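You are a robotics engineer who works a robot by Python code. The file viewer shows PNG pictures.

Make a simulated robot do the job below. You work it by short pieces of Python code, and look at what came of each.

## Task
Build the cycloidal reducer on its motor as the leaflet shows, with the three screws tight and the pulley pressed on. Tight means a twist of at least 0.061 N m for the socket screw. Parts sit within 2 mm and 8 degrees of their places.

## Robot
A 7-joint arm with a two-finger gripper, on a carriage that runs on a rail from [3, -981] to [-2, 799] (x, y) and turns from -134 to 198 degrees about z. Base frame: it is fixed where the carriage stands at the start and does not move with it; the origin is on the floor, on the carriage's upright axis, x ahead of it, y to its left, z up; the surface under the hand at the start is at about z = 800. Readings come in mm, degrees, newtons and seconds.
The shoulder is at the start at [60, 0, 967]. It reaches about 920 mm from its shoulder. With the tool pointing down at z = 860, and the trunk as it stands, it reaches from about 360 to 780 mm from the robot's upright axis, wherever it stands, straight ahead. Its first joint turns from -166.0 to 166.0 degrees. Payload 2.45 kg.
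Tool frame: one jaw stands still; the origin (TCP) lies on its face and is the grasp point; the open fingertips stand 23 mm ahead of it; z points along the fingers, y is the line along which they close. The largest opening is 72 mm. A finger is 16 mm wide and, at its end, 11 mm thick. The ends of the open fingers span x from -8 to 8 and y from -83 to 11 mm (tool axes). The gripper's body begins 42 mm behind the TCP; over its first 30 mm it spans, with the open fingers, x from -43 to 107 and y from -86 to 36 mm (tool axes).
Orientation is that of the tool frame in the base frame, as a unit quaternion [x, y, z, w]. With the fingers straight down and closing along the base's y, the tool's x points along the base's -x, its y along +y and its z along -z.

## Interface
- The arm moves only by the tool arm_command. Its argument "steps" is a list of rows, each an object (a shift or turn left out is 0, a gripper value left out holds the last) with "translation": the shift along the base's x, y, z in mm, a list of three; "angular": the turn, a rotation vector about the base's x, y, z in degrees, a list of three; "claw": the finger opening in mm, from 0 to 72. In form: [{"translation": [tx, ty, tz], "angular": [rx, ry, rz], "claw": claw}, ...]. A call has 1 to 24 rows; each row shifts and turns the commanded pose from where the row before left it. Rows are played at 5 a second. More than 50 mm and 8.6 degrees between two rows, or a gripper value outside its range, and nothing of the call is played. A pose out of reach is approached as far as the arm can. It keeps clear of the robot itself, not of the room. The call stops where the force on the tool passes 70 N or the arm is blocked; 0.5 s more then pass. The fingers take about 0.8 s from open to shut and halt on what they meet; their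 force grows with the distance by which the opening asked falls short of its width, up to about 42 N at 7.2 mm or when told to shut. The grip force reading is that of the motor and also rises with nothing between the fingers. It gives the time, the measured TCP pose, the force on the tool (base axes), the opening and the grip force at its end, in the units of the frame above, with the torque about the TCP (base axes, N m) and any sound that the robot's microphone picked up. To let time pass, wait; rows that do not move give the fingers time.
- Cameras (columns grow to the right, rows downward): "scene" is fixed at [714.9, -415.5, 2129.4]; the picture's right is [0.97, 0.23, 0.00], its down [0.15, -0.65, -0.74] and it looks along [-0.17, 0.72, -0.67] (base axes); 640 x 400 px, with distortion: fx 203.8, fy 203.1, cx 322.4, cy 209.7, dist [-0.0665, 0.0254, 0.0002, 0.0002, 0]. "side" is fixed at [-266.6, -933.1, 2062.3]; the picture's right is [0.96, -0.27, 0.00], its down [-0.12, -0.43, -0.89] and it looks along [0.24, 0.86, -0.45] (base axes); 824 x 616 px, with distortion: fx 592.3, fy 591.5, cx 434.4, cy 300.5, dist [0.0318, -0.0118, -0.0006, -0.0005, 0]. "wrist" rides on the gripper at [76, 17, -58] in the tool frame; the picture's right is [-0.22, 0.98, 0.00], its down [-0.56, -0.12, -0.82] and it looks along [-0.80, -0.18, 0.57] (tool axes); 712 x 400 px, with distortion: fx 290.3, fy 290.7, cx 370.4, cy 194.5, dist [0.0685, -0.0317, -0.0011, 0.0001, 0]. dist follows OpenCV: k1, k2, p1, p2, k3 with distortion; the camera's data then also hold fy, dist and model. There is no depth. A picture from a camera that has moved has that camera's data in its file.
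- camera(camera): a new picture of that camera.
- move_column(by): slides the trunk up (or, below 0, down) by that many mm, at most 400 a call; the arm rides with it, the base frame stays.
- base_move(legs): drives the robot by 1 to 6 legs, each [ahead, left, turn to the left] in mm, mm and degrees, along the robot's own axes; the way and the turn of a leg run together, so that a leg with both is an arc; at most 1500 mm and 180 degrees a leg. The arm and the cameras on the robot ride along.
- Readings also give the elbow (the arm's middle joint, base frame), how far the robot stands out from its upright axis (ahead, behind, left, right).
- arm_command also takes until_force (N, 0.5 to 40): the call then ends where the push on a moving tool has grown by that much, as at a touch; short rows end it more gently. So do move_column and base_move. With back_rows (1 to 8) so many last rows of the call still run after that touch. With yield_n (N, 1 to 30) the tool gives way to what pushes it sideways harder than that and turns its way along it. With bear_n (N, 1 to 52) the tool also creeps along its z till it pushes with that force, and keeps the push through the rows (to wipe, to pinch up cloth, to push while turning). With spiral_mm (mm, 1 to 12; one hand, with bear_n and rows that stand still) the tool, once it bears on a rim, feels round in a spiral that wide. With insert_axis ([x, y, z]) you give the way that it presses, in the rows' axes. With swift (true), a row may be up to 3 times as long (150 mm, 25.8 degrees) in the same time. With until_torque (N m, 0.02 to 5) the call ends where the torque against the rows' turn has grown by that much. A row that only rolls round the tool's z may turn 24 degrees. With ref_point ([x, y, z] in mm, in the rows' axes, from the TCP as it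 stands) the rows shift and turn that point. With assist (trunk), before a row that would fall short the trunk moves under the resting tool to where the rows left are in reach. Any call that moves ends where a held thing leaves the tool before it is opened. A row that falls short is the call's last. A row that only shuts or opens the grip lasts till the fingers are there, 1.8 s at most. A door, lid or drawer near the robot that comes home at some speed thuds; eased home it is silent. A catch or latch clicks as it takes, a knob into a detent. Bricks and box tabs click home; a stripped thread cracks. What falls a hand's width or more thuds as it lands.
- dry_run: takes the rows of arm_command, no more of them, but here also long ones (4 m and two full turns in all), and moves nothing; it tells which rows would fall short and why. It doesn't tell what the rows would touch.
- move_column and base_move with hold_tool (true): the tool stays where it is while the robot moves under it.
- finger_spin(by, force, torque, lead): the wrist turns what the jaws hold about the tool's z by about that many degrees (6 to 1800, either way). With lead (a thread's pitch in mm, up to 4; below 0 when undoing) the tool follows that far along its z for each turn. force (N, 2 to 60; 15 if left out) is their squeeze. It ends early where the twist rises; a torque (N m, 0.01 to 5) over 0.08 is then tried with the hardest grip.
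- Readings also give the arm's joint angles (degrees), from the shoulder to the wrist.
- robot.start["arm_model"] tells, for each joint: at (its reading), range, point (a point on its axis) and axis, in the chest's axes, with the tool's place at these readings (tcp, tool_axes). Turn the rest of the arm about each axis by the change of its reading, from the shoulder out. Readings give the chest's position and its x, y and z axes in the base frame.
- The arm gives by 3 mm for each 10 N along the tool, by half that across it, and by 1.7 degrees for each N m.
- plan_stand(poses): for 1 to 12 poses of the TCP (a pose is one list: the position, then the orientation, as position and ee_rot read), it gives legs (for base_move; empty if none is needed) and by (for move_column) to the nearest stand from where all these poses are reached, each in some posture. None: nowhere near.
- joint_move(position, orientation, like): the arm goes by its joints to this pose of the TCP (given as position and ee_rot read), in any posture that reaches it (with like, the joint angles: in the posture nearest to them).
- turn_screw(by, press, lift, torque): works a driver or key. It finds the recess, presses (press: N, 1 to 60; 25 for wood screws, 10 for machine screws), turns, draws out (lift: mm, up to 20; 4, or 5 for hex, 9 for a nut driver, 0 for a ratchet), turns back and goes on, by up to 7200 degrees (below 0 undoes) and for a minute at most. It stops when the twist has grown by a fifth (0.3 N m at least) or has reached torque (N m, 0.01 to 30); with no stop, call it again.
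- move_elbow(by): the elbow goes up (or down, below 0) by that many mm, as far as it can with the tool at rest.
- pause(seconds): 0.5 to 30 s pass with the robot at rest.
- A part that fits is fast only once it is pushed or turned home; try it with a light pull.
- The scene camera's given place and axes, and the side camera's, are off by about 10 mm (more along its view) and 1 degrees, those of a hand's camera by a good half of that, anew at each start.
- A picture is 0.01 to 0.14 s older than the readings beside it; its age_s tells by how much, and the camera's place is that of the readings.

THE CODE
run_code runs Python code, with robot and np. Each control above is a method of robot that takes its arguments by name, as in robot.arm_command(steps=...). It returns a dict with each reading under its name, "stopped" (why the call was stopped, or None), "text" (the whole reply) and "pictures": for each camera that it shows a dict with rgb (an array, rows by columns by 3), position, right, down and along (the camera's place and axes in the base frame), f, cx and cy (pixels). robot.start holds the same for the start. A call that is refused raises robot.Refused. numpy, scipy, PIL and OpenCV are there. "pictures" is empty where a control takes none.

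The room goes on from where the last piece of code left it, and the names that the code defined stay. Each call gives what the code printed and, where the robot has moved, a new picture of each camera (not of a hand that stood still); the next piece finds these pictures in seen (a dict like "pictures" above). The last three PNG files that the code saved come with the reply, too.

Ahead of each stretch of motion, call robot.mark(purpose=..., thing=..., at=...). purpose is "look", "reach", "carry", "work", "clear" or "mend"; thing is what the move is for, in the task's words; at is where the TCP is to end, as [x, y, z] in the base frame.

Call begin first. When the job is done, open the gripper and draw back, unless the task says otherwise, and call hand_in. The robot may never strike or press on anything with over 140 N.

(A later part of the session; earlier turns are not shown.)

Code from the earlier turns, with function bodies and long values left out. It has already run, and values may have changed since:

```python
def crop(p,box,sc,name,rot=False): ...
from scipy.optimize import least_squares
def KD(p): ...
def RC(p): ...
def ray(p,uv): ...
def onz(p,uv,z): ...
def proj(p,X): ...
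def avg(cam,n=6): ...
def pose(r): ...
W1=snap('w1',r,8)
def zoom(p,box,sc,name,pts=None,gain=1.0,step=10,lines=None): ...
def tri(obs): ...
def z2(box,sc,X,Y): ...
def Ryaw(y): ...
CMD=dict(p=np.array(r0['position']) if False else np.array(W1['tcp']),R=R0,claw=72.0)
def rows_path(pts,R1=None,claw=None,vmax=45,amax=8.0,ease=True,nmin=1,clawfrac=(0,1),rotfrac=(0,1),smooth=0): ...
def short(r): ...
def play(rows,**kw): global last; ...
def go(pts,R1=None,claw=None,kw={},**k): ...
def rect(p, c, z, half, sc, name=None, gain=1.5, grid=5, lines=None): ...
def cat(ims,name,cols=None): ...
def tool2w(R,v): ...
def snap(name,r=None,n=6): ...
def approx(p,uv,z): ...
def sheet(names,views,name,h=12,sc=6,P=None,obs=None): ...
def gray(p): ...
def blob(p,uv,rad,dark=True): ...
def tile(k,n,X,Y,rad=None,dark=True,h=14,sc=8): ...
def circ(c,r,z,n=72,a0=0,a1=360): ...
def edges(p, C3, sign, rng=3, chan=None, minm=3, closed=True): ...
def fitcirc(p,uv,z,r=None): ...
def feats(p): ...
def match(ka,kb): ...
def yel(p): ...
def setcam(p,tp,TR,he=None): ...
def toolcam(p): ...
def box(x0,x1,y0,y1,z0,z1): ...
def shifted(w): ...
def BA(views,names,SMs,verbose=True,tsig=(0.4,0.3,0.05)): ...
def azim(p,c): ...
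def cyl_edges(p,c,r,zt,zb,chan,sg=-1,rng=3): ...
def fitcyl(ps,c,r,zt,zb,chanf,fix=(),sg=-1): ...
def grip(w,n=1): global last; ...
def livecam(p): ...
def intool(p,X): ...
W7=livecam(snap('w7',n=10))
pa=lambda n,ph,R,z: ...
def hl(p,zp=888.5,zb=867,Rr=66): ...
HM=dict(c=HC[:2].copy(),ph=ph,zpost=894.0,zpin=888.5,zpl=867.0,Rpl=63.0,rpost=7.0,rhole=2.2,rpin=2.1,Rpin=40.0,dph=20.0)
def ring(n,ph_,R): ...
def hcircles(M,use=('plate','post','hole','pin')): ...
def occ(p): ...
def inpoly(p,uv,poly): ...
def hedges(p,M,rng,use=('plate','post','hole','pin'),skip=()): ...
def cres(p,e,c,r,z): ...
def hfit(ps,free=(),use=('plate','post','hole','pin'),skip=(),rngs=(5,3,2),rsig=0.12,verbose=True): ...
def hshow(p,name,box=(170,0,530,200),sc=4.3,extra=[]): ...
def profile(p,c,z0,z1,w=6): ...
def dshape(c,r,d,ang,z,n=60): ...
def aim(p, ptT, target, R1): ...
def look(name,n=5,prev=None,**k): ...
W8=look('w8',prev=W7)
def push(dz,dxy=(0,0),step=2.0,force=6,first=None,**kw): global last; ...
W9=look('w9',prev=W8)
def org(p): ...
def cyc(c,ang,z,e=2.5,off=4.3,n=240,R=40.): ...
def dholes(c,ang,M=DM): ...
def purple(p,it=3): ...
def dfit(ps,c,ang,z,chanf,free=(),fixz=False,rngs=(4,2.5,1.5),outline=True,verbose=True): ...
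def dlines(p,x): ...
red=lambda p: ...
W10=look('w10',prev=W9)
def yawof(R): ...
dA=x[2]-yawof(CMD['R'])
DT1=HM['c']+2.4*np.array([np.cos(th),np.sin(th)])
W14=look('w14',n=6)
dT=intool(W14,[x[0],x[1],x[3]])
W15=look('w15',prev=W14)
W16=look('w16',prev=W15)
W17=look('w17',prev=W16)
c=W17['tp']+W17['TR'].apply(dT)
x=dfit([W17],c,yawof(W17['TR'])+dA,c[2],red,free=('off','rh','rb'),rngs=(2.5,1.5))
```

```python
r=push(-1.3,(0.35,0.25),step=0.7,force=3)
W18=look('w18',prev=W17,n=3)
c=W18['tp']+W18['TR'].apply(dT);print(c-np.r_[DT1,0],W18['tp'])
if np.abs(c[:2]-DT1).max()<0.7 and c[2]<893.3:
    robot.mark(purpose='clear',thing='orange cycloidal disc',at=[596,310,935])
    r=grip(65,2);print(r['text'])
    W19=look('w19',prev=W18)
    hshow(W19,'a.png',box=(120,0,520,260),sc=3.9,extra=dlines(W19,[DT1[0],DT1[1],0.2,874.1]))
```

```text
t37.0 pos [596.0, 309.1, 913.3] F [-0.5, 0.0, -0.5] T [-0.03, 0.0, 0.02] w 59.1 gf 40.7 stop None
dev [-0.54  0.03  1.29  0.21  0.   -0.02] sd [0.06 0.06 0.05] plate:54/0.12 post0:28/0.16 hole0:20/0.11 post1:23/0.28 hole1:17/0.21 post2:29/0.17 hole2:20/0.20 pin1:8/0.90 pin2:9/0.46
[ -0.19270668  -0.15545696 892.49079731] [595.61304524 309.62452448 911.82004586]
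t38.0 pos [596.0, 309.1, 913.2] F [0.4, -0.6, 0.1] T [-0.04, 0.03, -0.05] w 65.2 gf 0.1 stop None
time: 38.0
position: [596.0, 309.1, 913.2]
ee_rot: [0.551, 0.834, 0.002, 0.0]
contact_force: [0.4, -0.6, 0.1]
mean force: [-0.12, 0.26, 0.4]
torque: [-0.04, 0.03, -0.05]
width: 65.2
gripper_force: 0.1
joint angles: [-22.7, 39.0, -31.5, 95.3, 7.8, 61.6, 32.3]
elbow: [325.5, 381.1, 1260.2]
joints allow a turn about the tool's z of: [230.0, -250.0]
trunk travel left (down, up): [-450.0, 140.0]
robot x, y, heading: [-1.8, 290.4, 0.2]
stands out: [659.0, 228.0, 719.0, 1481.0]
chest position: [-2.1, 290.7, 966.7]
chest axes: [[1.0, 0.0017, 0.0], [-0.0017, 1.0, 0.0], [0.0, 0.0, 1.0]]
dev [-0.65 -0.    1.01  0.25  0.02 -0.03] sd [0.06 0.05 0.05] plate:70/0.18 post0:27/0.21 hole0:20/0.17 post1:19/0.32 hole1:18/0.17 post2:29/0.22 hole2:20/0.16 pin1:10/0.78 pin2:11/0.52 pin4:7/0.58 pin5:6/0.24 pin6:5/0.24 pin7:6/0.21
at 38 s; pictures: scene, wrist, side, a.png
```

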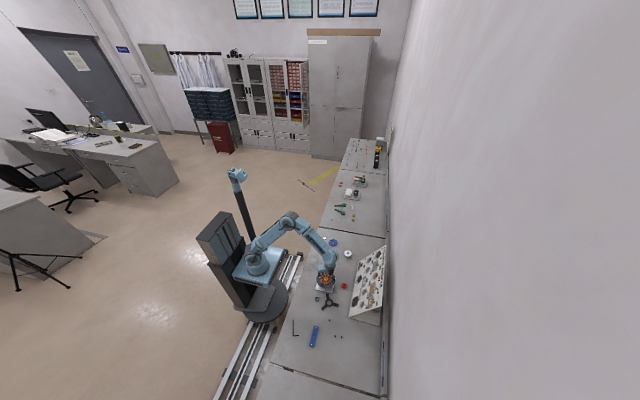

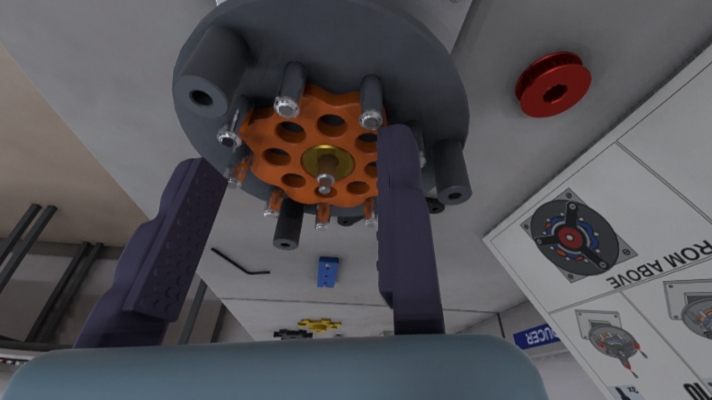

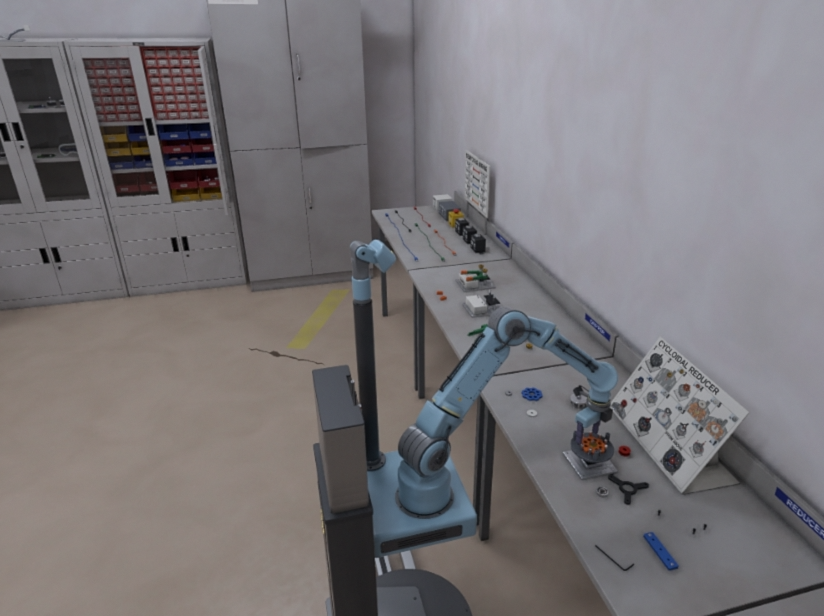

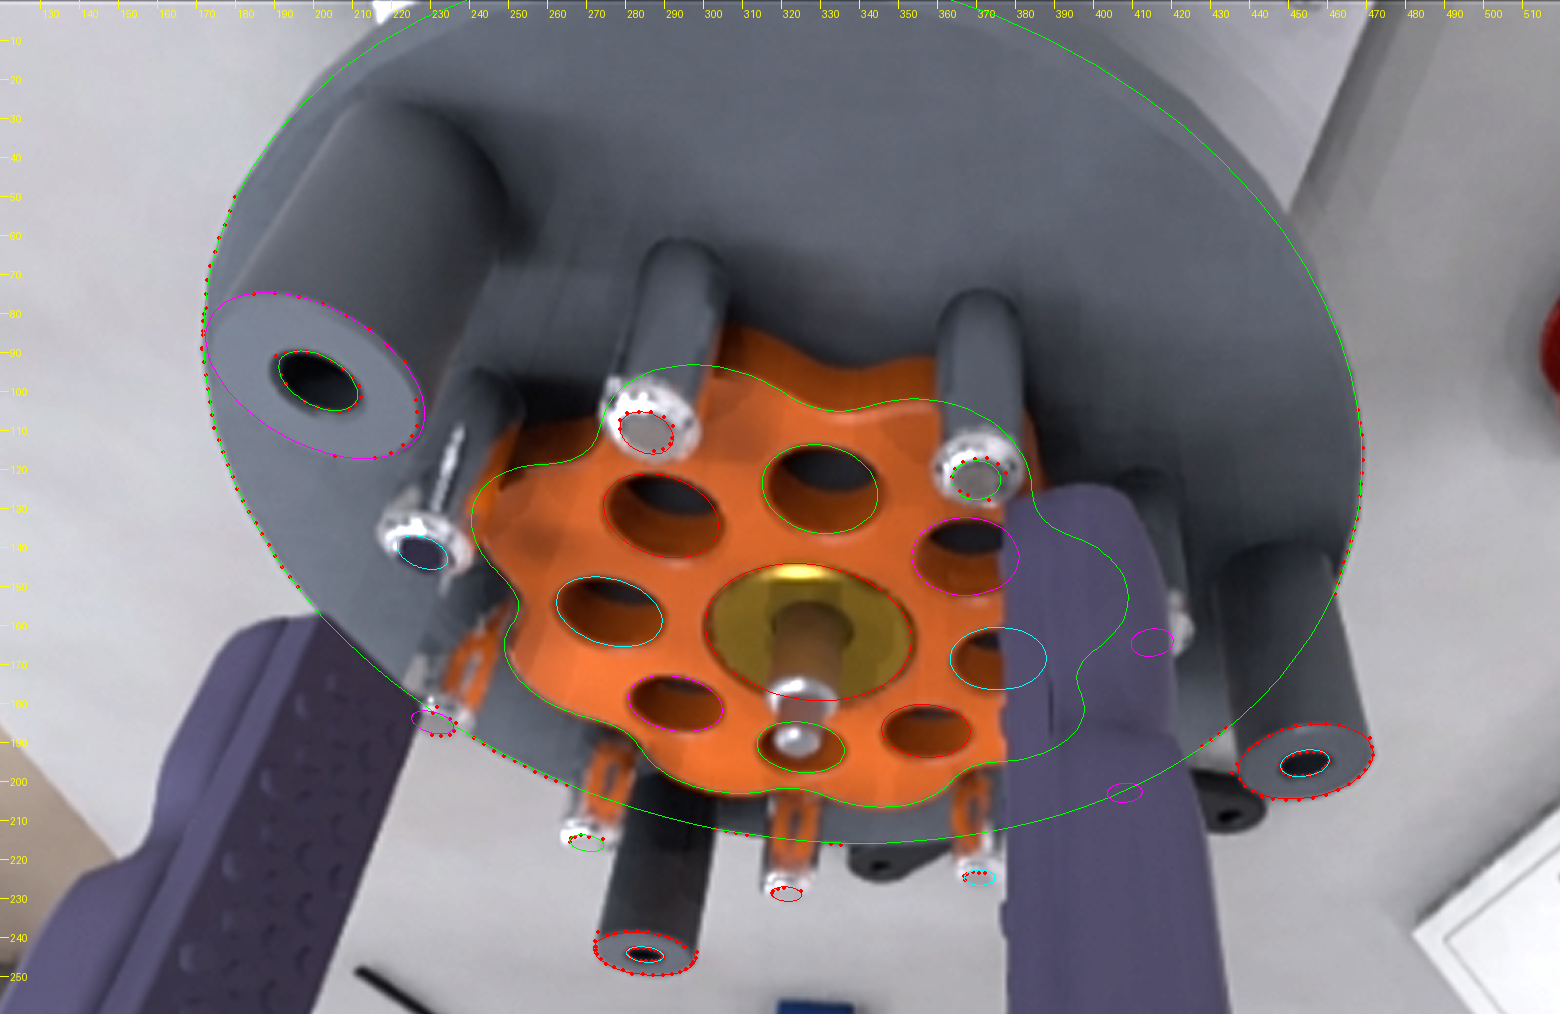

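```python
x=dfit([W19],DT1,0.2,874.1,red,rngs=(2.5,1.5),outline=False);OD_final=x.copy();print(x[:2]-HM['c'])
for p,uv in((W7,(32.5,128)),(W8,(68,165)),(W9,(47,189)),(W10,(75.5,153.5))): print(onz(p,uv,803).round(1))
c=onz(W10,(75.5,153.5),803)
xw,m=fitcyl([W10,W8,W7],c,16,803,801,gray);print(xw.round(2),m)
c2=onz(W10,(8,190),808.5);print(c2, onz(W1,(668,5),808.5))
cat([rect(W10,xw,xw[3],25,14,lines=[circ(xw,xw[2],0,60)]),rect(W10,c2,808.5,25,14)],'a.png')
S1=avg('side',8);zoom(S1,(490,375,610,435),12,'b.png',gain=1.3);
```

```text
disc [577.32 278.67  -0.2  874.38] med res 0.14 n 230
[ 0.48051886 -2.10465379]
[505.9 552.3 803. ]
[506.1 552.3 803. ]
[507.3 550.5 803. ]
[505.3 553.1 803. ]
[505.27 553.75  17.61 802.98 802.37] 0.035623572983980674
[477.04244199 668.0835995  808.5       ] [556.98143935 650.34961714 808.5       ]
at 38 s; pictures: a.png, b.png
```

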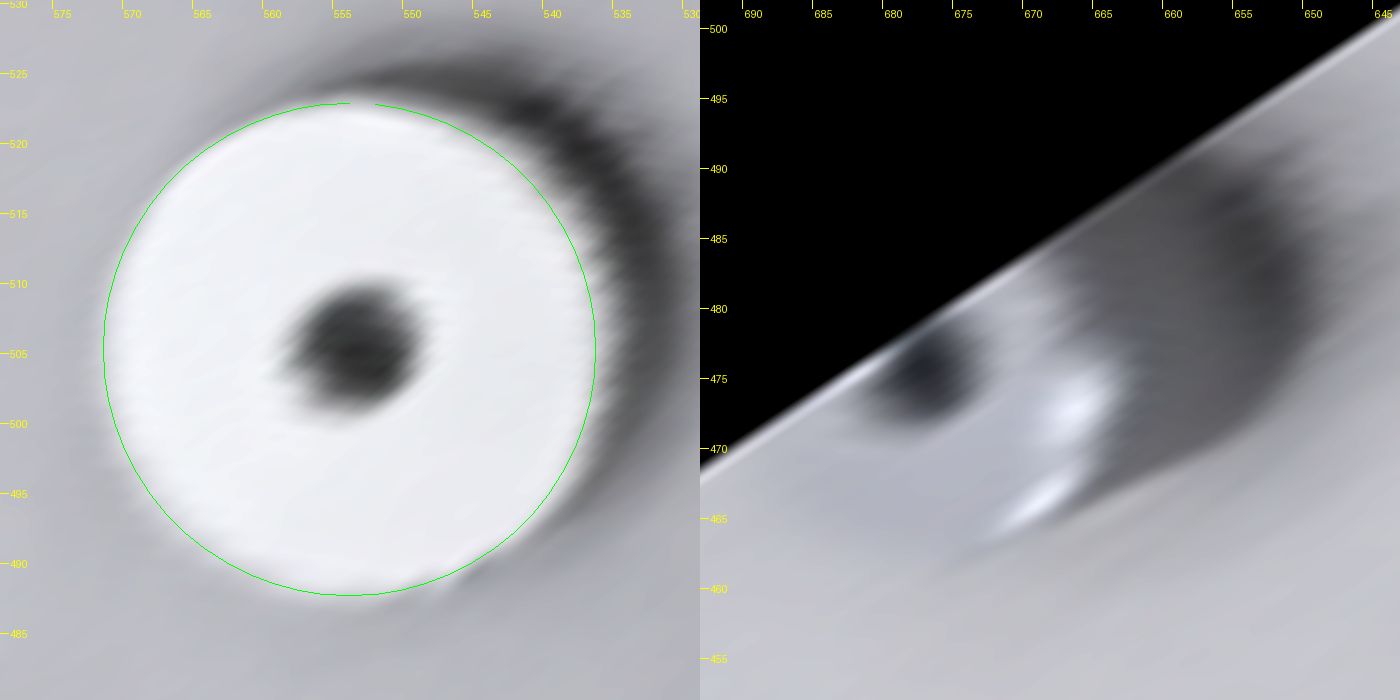

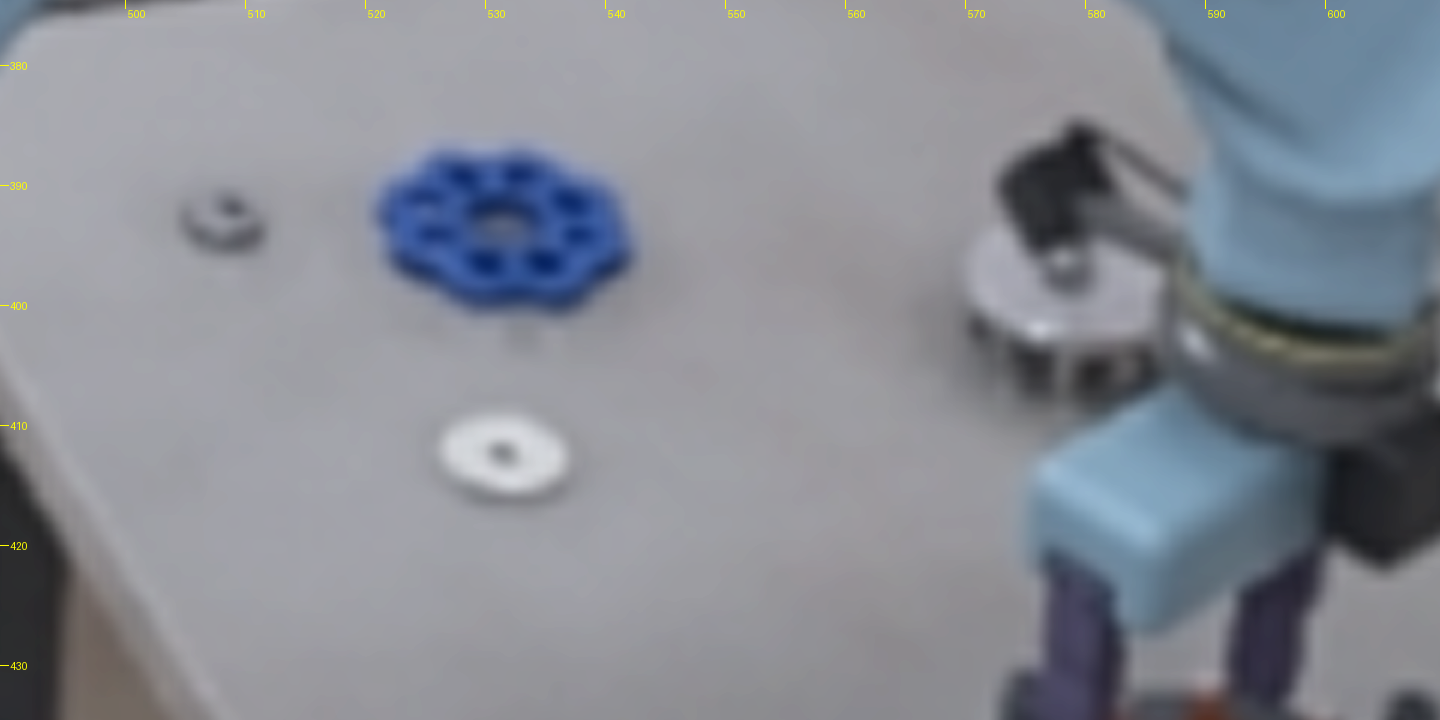

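```python
R1=Ryaw(-15)
tgt=np.array([505.4,553.4,848.])+R1.apply([0,20,0])
robot.mark(purpose='reach',thing='white spacer washer',at=[float(tgt[0]),float(tgt[1]),824])
p0=CMD['p'].copy()
r=go([p0+[0,0,28],[545,450,930],[tgt[0],tgt[1]-10,885],tgt],R1,claw=42,smooth=40,clawfrac=(0.15,1),rotfrac=(0.08,0.9))
W20=livecam(snap('w20'))
x,m=fitcyl([W20],xw,17.5,803,802,gray,fix=(3,));print(x.round(2),m)
rect(W20,x,803,25,18,'a.png',gain=1.1,lines=[circ(x,x[2],0,60)]);
```

```text
10 rows t40.5 pos [511.4, 572.3, 849.4] F [0.4, -0.2, -1.1] T [0.01, -0.02, 0.01] w 41.7 gf 0.0 stop None
[506.8  551.46  17.95 803.   802.85] 0.027127592249328508
at 40 s; pictures: scene, wrist, side, a.png
```

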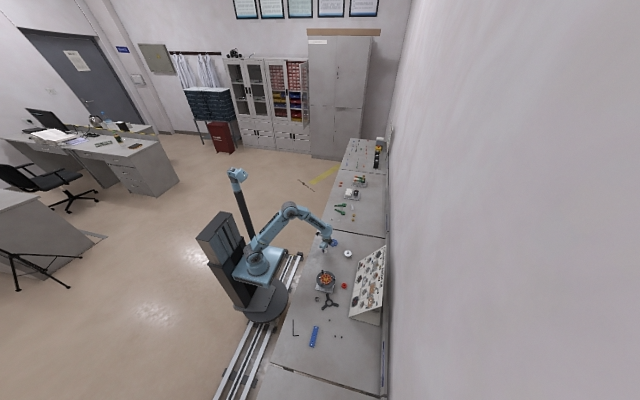

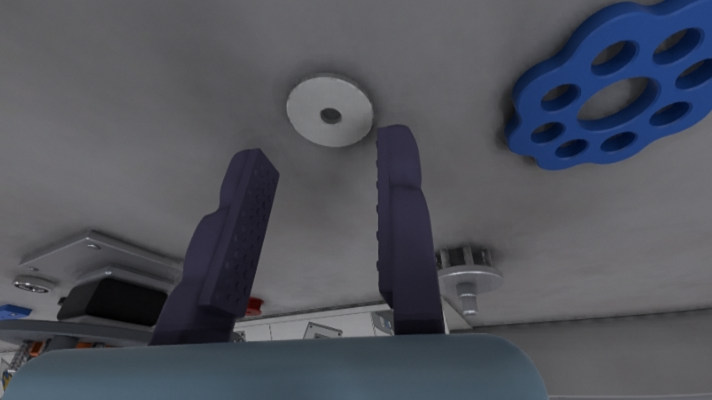

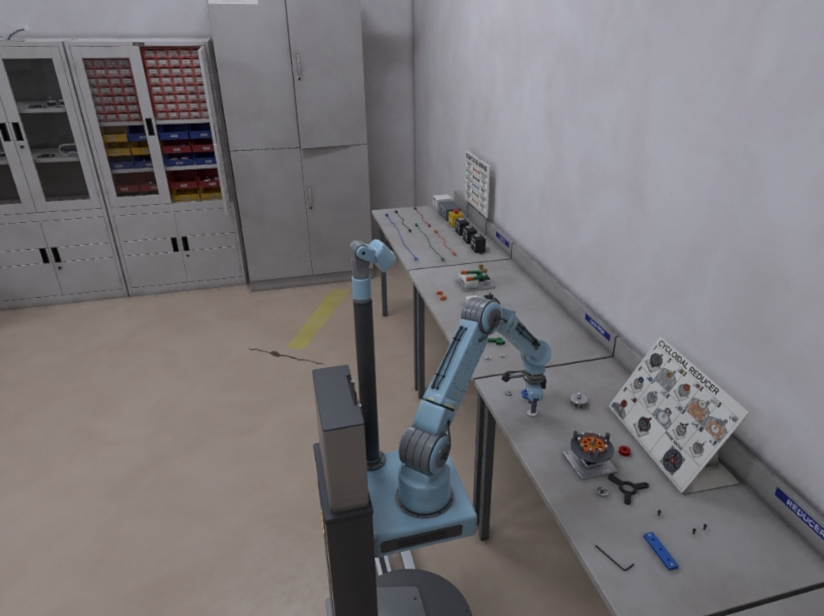

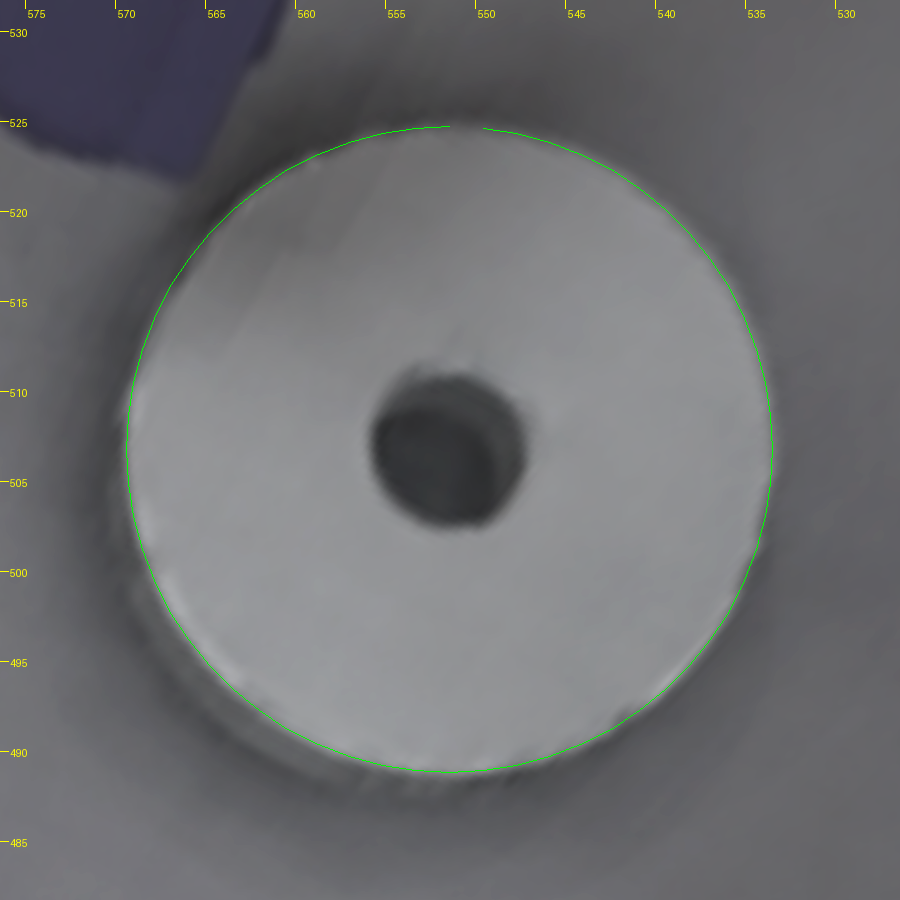

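```python
XW=x.copy()
tgt=np.array([x[0],x[1],827.5])+CMD['R'].apply([0,19.8,0])
go(tgt,vmax=10)
p0=CMD['p'].copy()
r=push(-6,step=1.0,force=2.5);print(r['text'])
W21=livecam(snap('w21',n=4))
x,m=fitcyl([W21],XW,18,803,802.85,gray,fix=(2,));print(x.round(2),m,intool(W21,[x[0],x[1],x[3]]))
zoom(W21,(230,80,430,200),7,'a.png',gain=1.5,lines=[proj(W21,circ(x,x[2],x[3]))]);
```

```text
4 rows t41.8 pos [512.2, 571.0, 827.9] F [0.9, 0.3, -0.1] T [-0.04, 0.01, 0.02] w 41.7 gf 0.1 stop None
t43.8 pos [511.7, 571.5, 822.9] F [0.4, 0.1, 0.0] T [-0.01, 0.01, -0.02] w 41.7 gf 0.1 stop stopped in row 6: the force on the tool changed by as much as was asked; the commanded pose now lies on the row's line, as far along as the tool got
['time: 43.8', 'position: [511.7, 571.5, 822.9]']
time: 43.8
position: [511.7, 571.5, 822.9]
ee_rot: [0.13, 0.992, -0.001, 0.001]
contact_force: [0.4, 0.1, 0.0]
torque: [-0.01, 0.01, -0.02]
width: 41.7
gripper_force: 0.1
joint angles: [-42.2, 44.0, -15.4, 99.3, 4.8, 45.5, 21.2]
elbow: [295.5, 489.2, 1234.4]
joints allow a turn about the tool's z of: [250.0, -240.0]
trunk travel left (down, up): [-451.0, 139.0]
robot x, y, heading: [-1.8, 290.4, 0.2]
stands out: [573.0, 228.0, 719.0, 1481.0]
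chest position: [-2.1, 290.7, 967.5]
chest axes: [[1.0, 0.0017, 0.0], [-0.0017, 1.0, 0.0], [0.0, 0.0, 1.0]]
stopped in row 6: the force on the tool changed by as much as was asked; the commanded pose now lies on the row's line, as far along as the tool got
[507.62 550.62  18.   803.73 803.59] 0.06055685846464359 [ -1.01229196 -20.39920575  19.16747803]
at 44 s; pictures: scene, wrist, side, a.png
```

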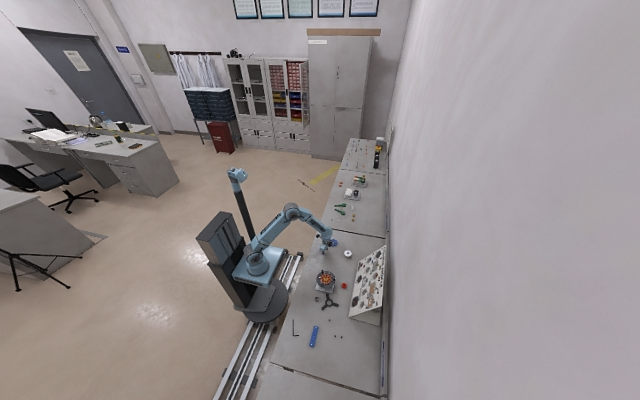

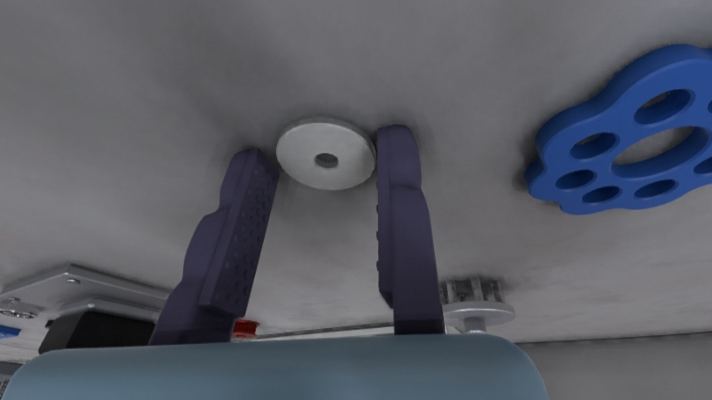

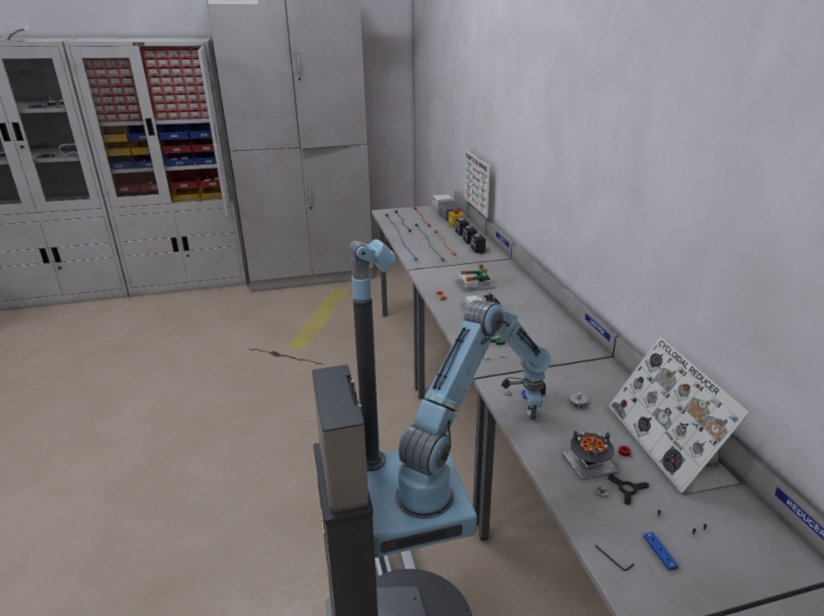

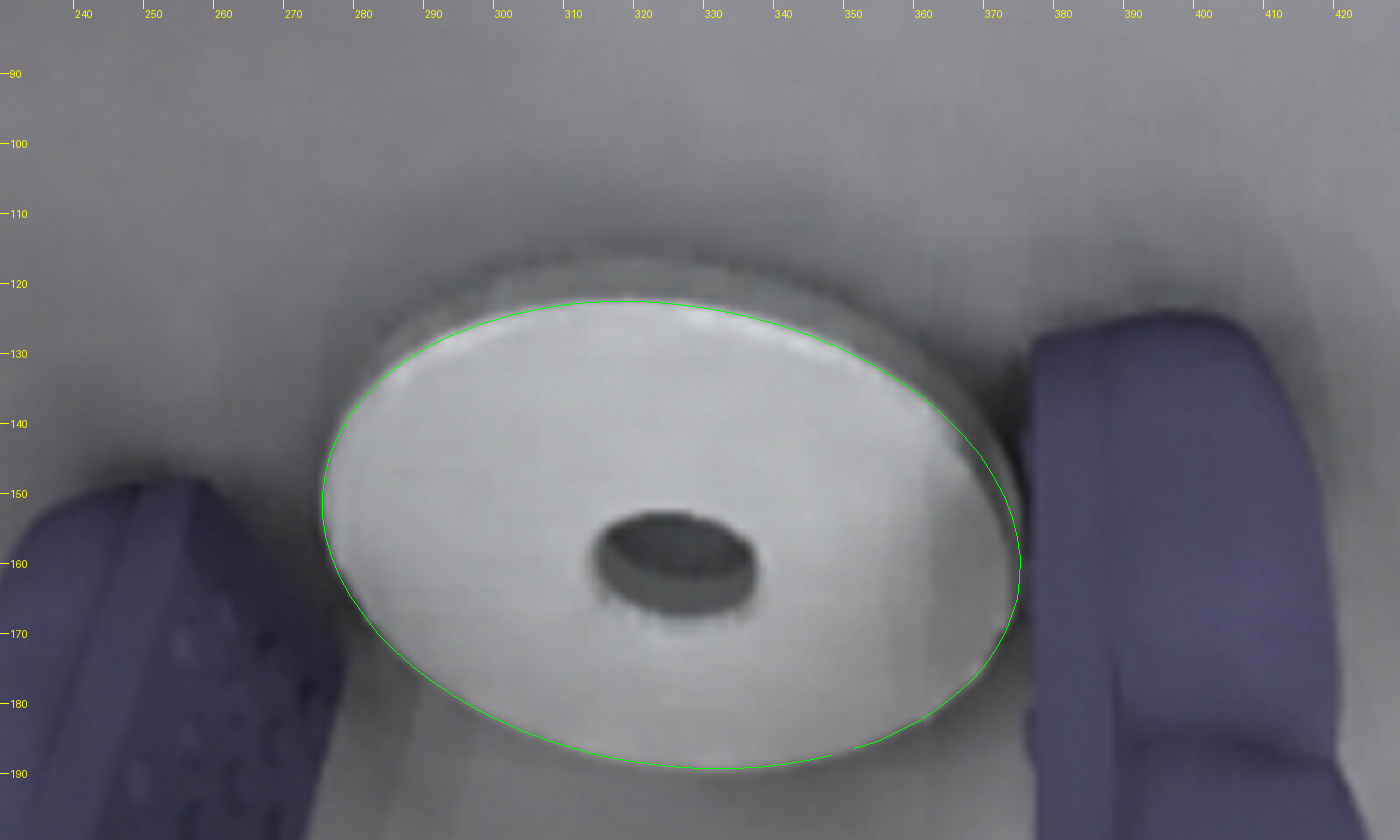

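```python
play([dict(translation=[0,0,0.35],claw=38.5),dict(claw=38.5)]);CMD['p'][2]+=0.35
r=grip(31.5,2)
W22=livecam(snap('w22',n=4))
def topcirc(p,c,r,z,sg=-1,chan=None,fixr=True,rngs=(6,4,2),arcs=None,ri=None,sgi=1):
    x=np.array([c[0],c[1],r,z],float);mk=purple(p)
    ok=lambda e:e[~mk[e[:,1].round().astype(int),e[:,0].round().astype(int)]] if len(e) else e
    for rng in rngs:
        e=ok(edges(p,circ(x,x[2],x[3],90),sg,rng,chan)[0])
        f=lambda a:np.r_[cres(p,e,a[:2],a[2],a[3]),(a[2]-r)*1000 if fixr else (a[3]-z)*1000]
        o=least_squares(f,x,loss='soft_l1',f_scale=0.25,x_scale='jac');x=o.x
    return x,np.median(np.abs(o.fun)),len(e)
c=W22['tp']+W22['TR'].apply([-1,-18,19.5])
x,m,n=topcirc(W22,c,18,c[2]);wT=intool(W22,[x[0],x[1],x[3]]);print(x.round(2),m,n,wT)
if 33<r['width']<37:
    R1=Ryaw(20.3)
    tgt=np.r_[HM['c'],902.]-R1.apply(wT)
    robot.mark(purpose='carry',thing='white spacer washer',at=[float(tgt[0]),float(tgt[1]),897.5])
    p0=CMD['p'].copy()
    r=go([p0+[0,-5,90],[tgt[0]-8,tgt[1]+55,932],tgt],R1,smooth=50,vmax=35,rotfrac=(0.1,0.9))
    W23=look('w23')
    c=W23['tp']+W23['TR'].apply(wT)
    x,m,n=topcirc(W23,c,18,c[2]);print(x.round(2),m,n,intool(W23,[x[0],x[1],x[3]]),x[:2]-HM['c'])
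    hshow(W23,'a.png',box=(130,0,530,230),sc=3.9,extra=[proj(W23,circ(x,18,x[3])),proj(W23,circ(x,4.3,x[3]))])
```

```text
t45.1 pos [511.8, 571.5, 823.0] F [-0.5, -0.2, 0.1] T [0.01, -0.01, -0.01] w 33.8 gf 16.7 stop None
[507.83 553.77  18.   804.35] 0.1025816599153241 59 [ -0.39294192 -17.30401722  18.90244012]
12 rows t47.9 pos [572.8, 298.7, 922.0] F [0.2, -0.5, -0.2] T [0.01, 0.02, 0.02] w 34.1 gf 16.3 stop None
dev [2.19 1.17 1.35 0.24 0.13 0.04] sd [0.04 0.05 0.04] plate:58/0.14 post0:30/0.15 hole0:20/0.23 post1:27/0.17 hole1:17/0.19 post2:20/0.11 hole2:20/0.12 pin3:8/1.19 pin4:9/0.85 pin5:8/0.54
[573.78 282.62  18.   906.85] 0.528061755690459 46 [  4.29978826 -14.90789898  15.32890376] [-3.06398736  1.85369789]
at 48 s; pictures: scene, wrist, side, a.png
```

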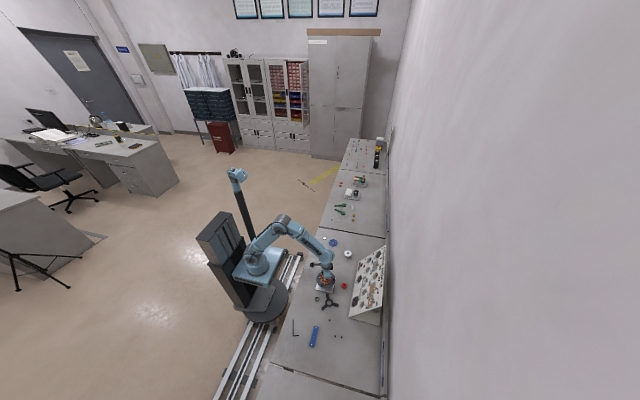

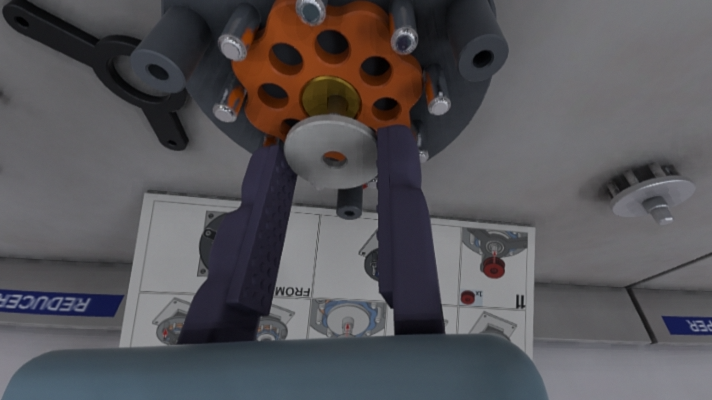

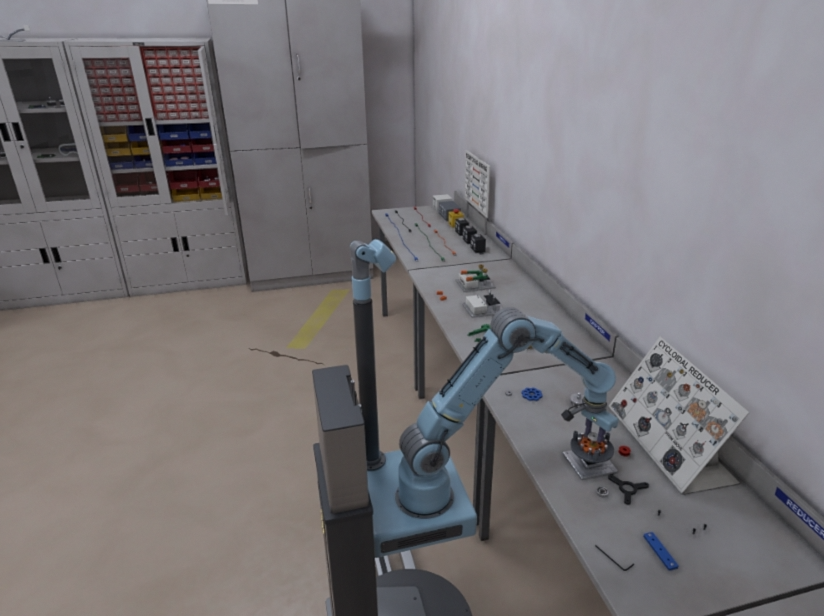

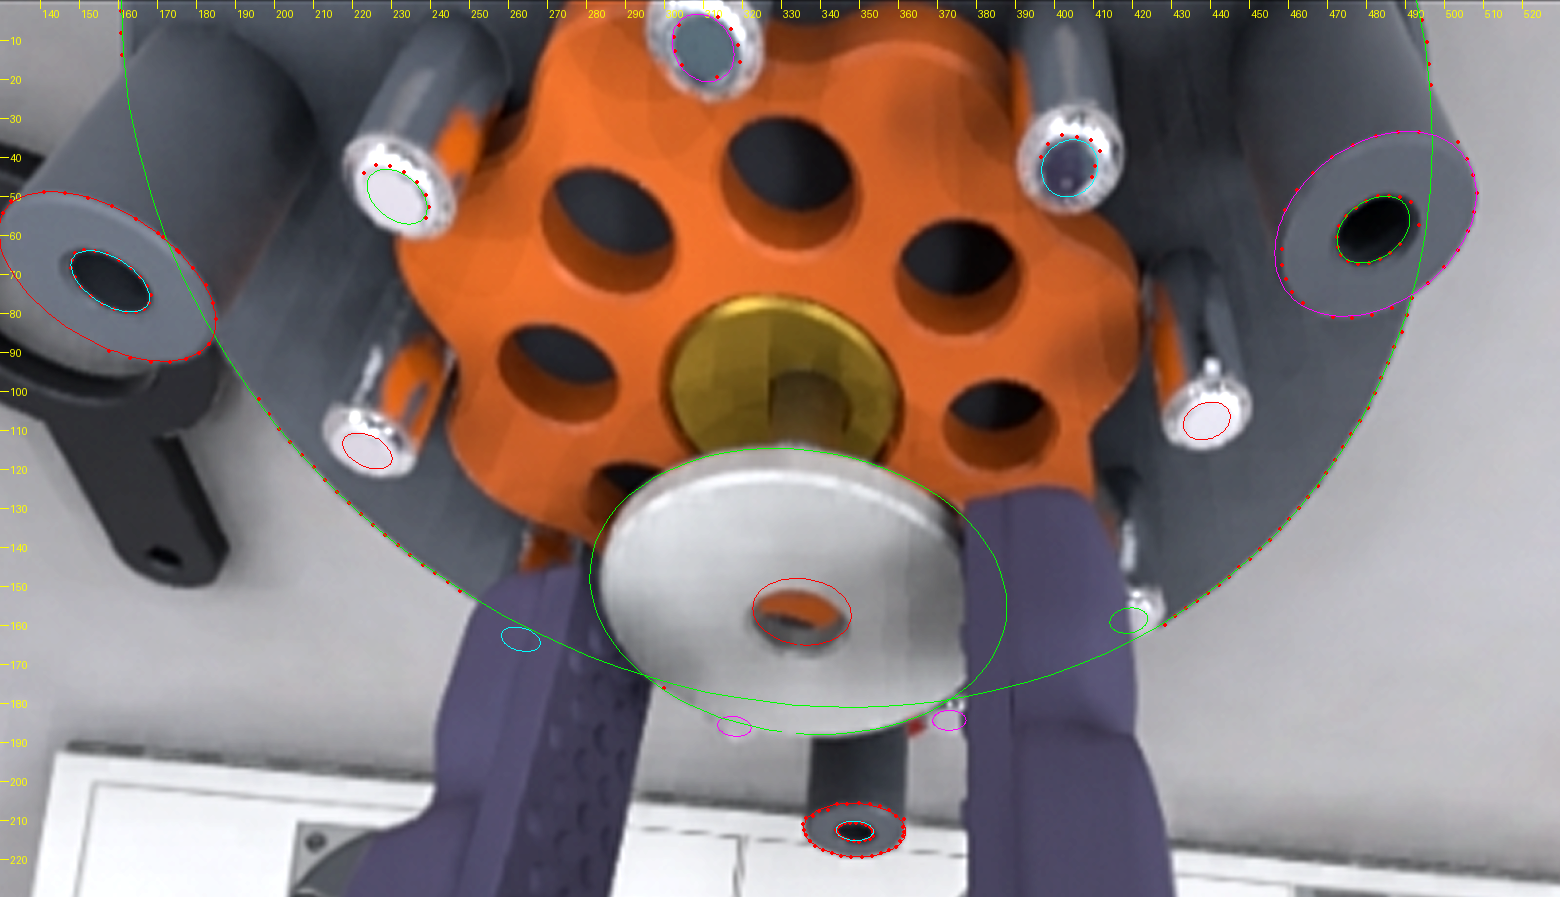

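```python
wB=np.array([-0.6,-17.4,22.7])
print(W23['tp']+W23['TR'].apply(wB)-np.r_[HM['c'],0])
t=aim(W23,wB,np.r_[HM['c'],888.5],CMD['R']);d=t-CMD['p'];print(d)
rows=[dict(translation=[d[0],d[1],-2.5])]+[dict(translation=[0,0,(d[2]+2.5)/4])]*4
r=play(rows,until_force=3);CMD['p']=t;print(short(r))
W24=look('w24',prev=W23)
print(W24['tp']+W24['TR'].apply(wB)-np.r_[HM['c'],0])
c=W24['tp']+W24['TR'].apply([-0.6,-17.4,19.1])
hshow(W24,'a.png',box=(130,0,530,260),sc=3.9,extra=[proj(W24,circ(c,18,c[2])),proj(W24,circ(c,4.3,c[2]))])
```

```text
[  2.37918846   1.25065303 899.4678293 ]
[ -2.37918846  -1.25065303 -10.9678293 ]
t49.2 pos [567.6, 295.8, 910.7] F [1.5, -0.4, -1.5] T [0.01, -0.03, 0.03] w 34.1 gf 16.2 stop None
dev [0.27 0.95 0.28 0.19 0.11 0.03] sd [0.04 0.05 0.04] plate:76/0.13 post0:29/0.18 hole0:20/0.22 post1:26/0.19 hole1:18/0.20 post2:26/0.20 hole2:20/0.13 pin3:6/1.12 pin4:8/1.03 pin5:6/0.59
[ -1.91841023  -0.23910678 887.44592323]
at 49 s; pictures: scene, wrist, side, a.png
```

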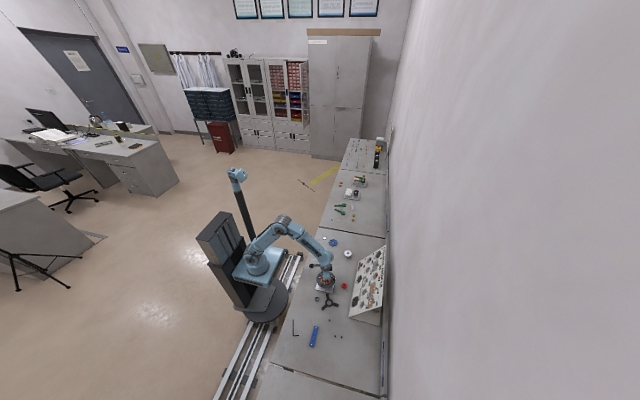

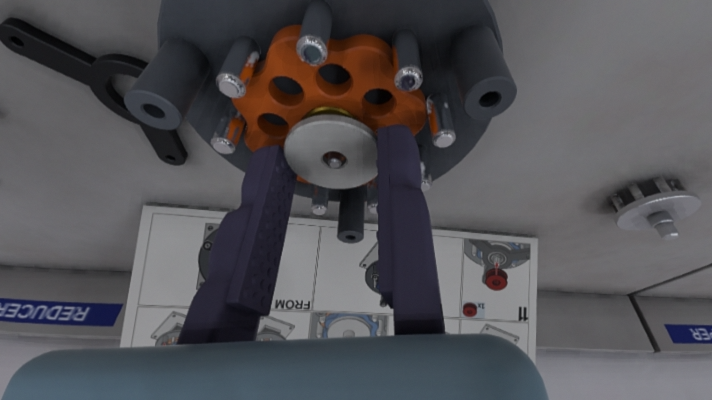

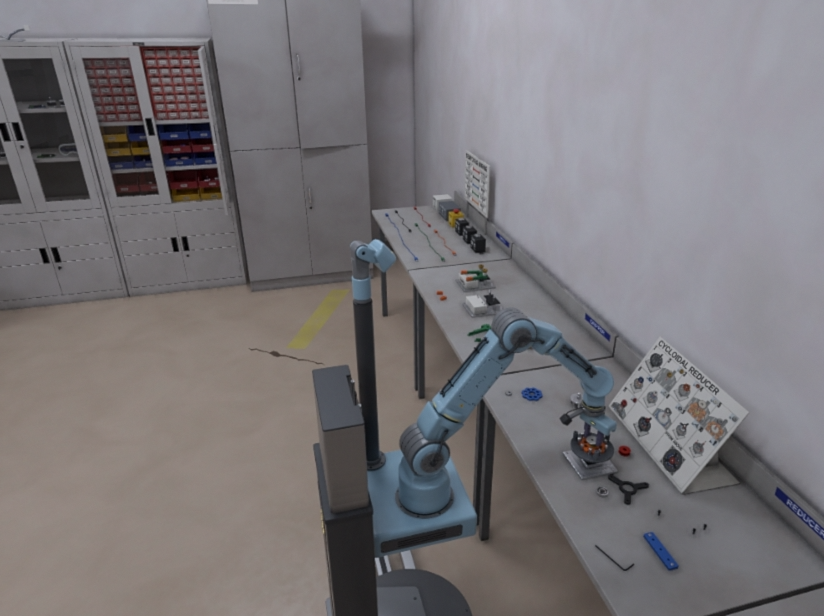

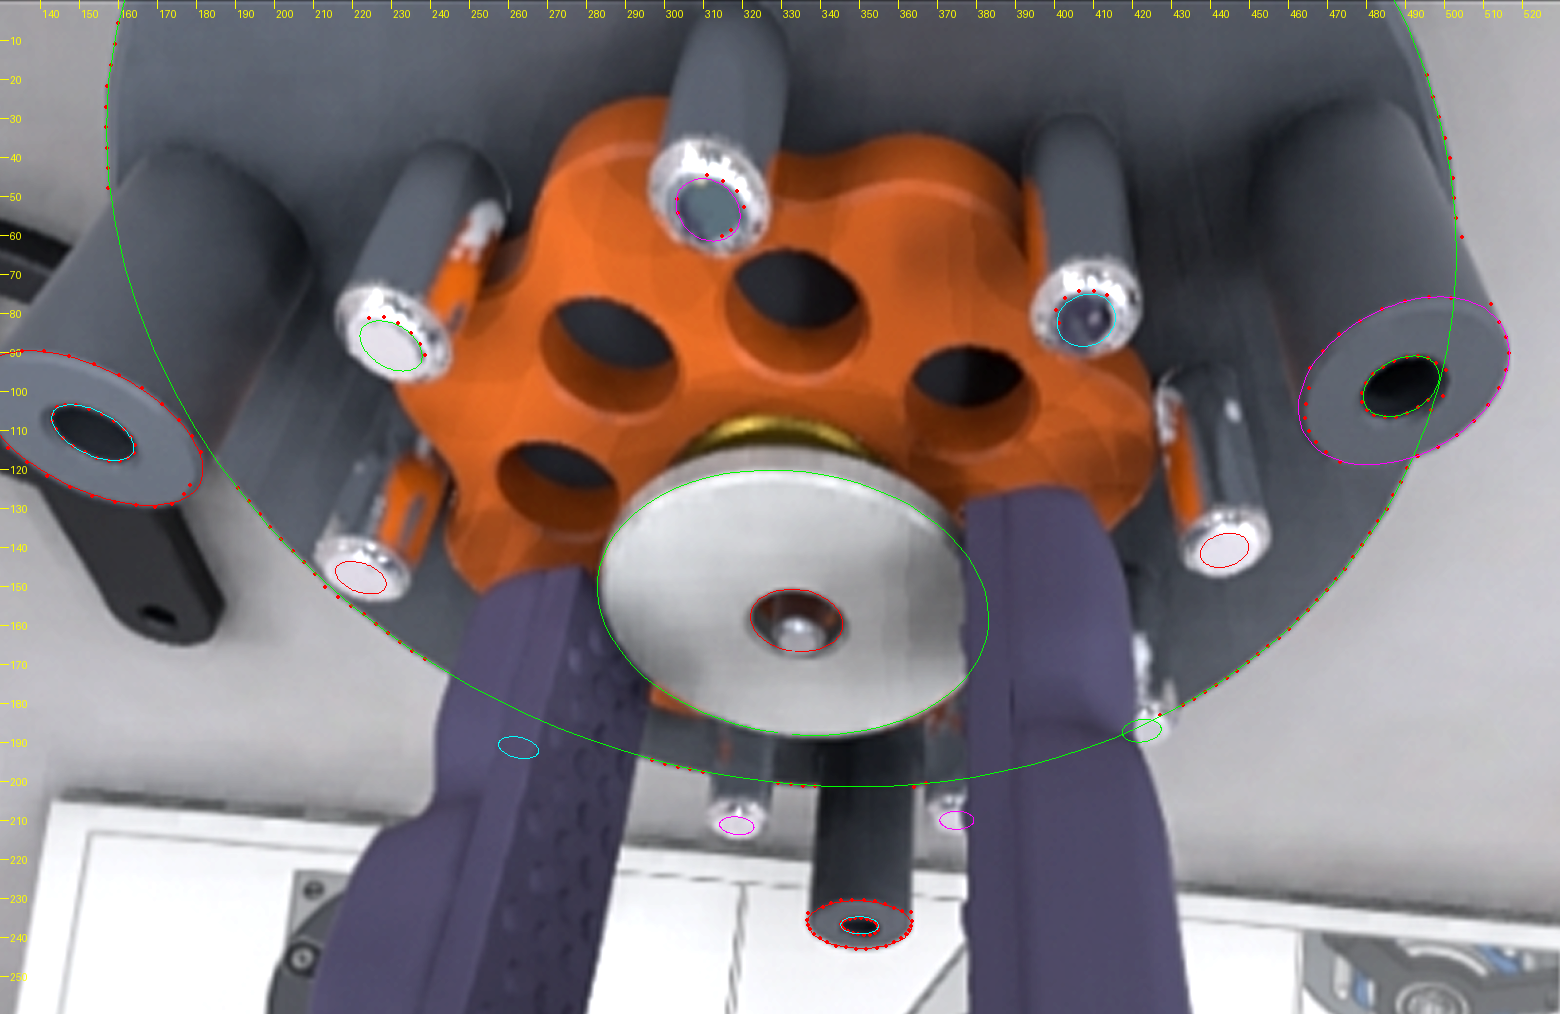

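```python
d=[2.0,0.4]
rows=[dict(translation=[d[0],d[1],0]),dict(translation=[0,0,-0.6])]+[dict(translation=[0,0,-1.0])]*3+[dict(translation=[0,0,-2.0])]*4+[dict(translation=[0,0,-1.0])]*3
r=play(rows,until_force=4);print(short(r))
CMD['p']=CMD['p']+[d[0],d[1],-14.6]
if r['stopped']: CMD['p'][2]=r['position'][2]-0.8
W25=look('w25',prev=W24)
print(W25['tp']+W25['TR'].apply(wB)-np.r_[HM['c'],0])
c=W25['tp']+W25['TR'].apply([-0.6,-17.4,19.1])
hshow(W25,'a.png',box=(130,0,530,260),sc=3.9,extra=[proj(W25,circ(c,18,c[2])),proj(W25,circ(c,4.3,c[2]))])
```

```text
t52.4 pos [570.4, 296.5, 897.8] F [0.1, 1.3, 0.2] T [-0.01, -0.01, 0.02] w 34.1 gf 16.1 stop stopped in row 12: the force on the tool changed by as much as was asked; the commanded pose now lies on the row's line, as far along as the tool got
dev [ 0.19  0.41  0.72  0.13  0.13 -0.01] sd [0.04 0.04 0.03] plate:64/0.21 post0:29/0.22 hole0:20/0.29 post1:22/0.21 hole1:19/0.15 post2:27/0.25 hole2:20/0.14 pin3:8/1.41 pin4:9/1.21 pin5:7/0.44
[ -0.01964044  -0.4122725  874.97056408]
at 52 s; pictures: scene, wrist, side, a.png
```

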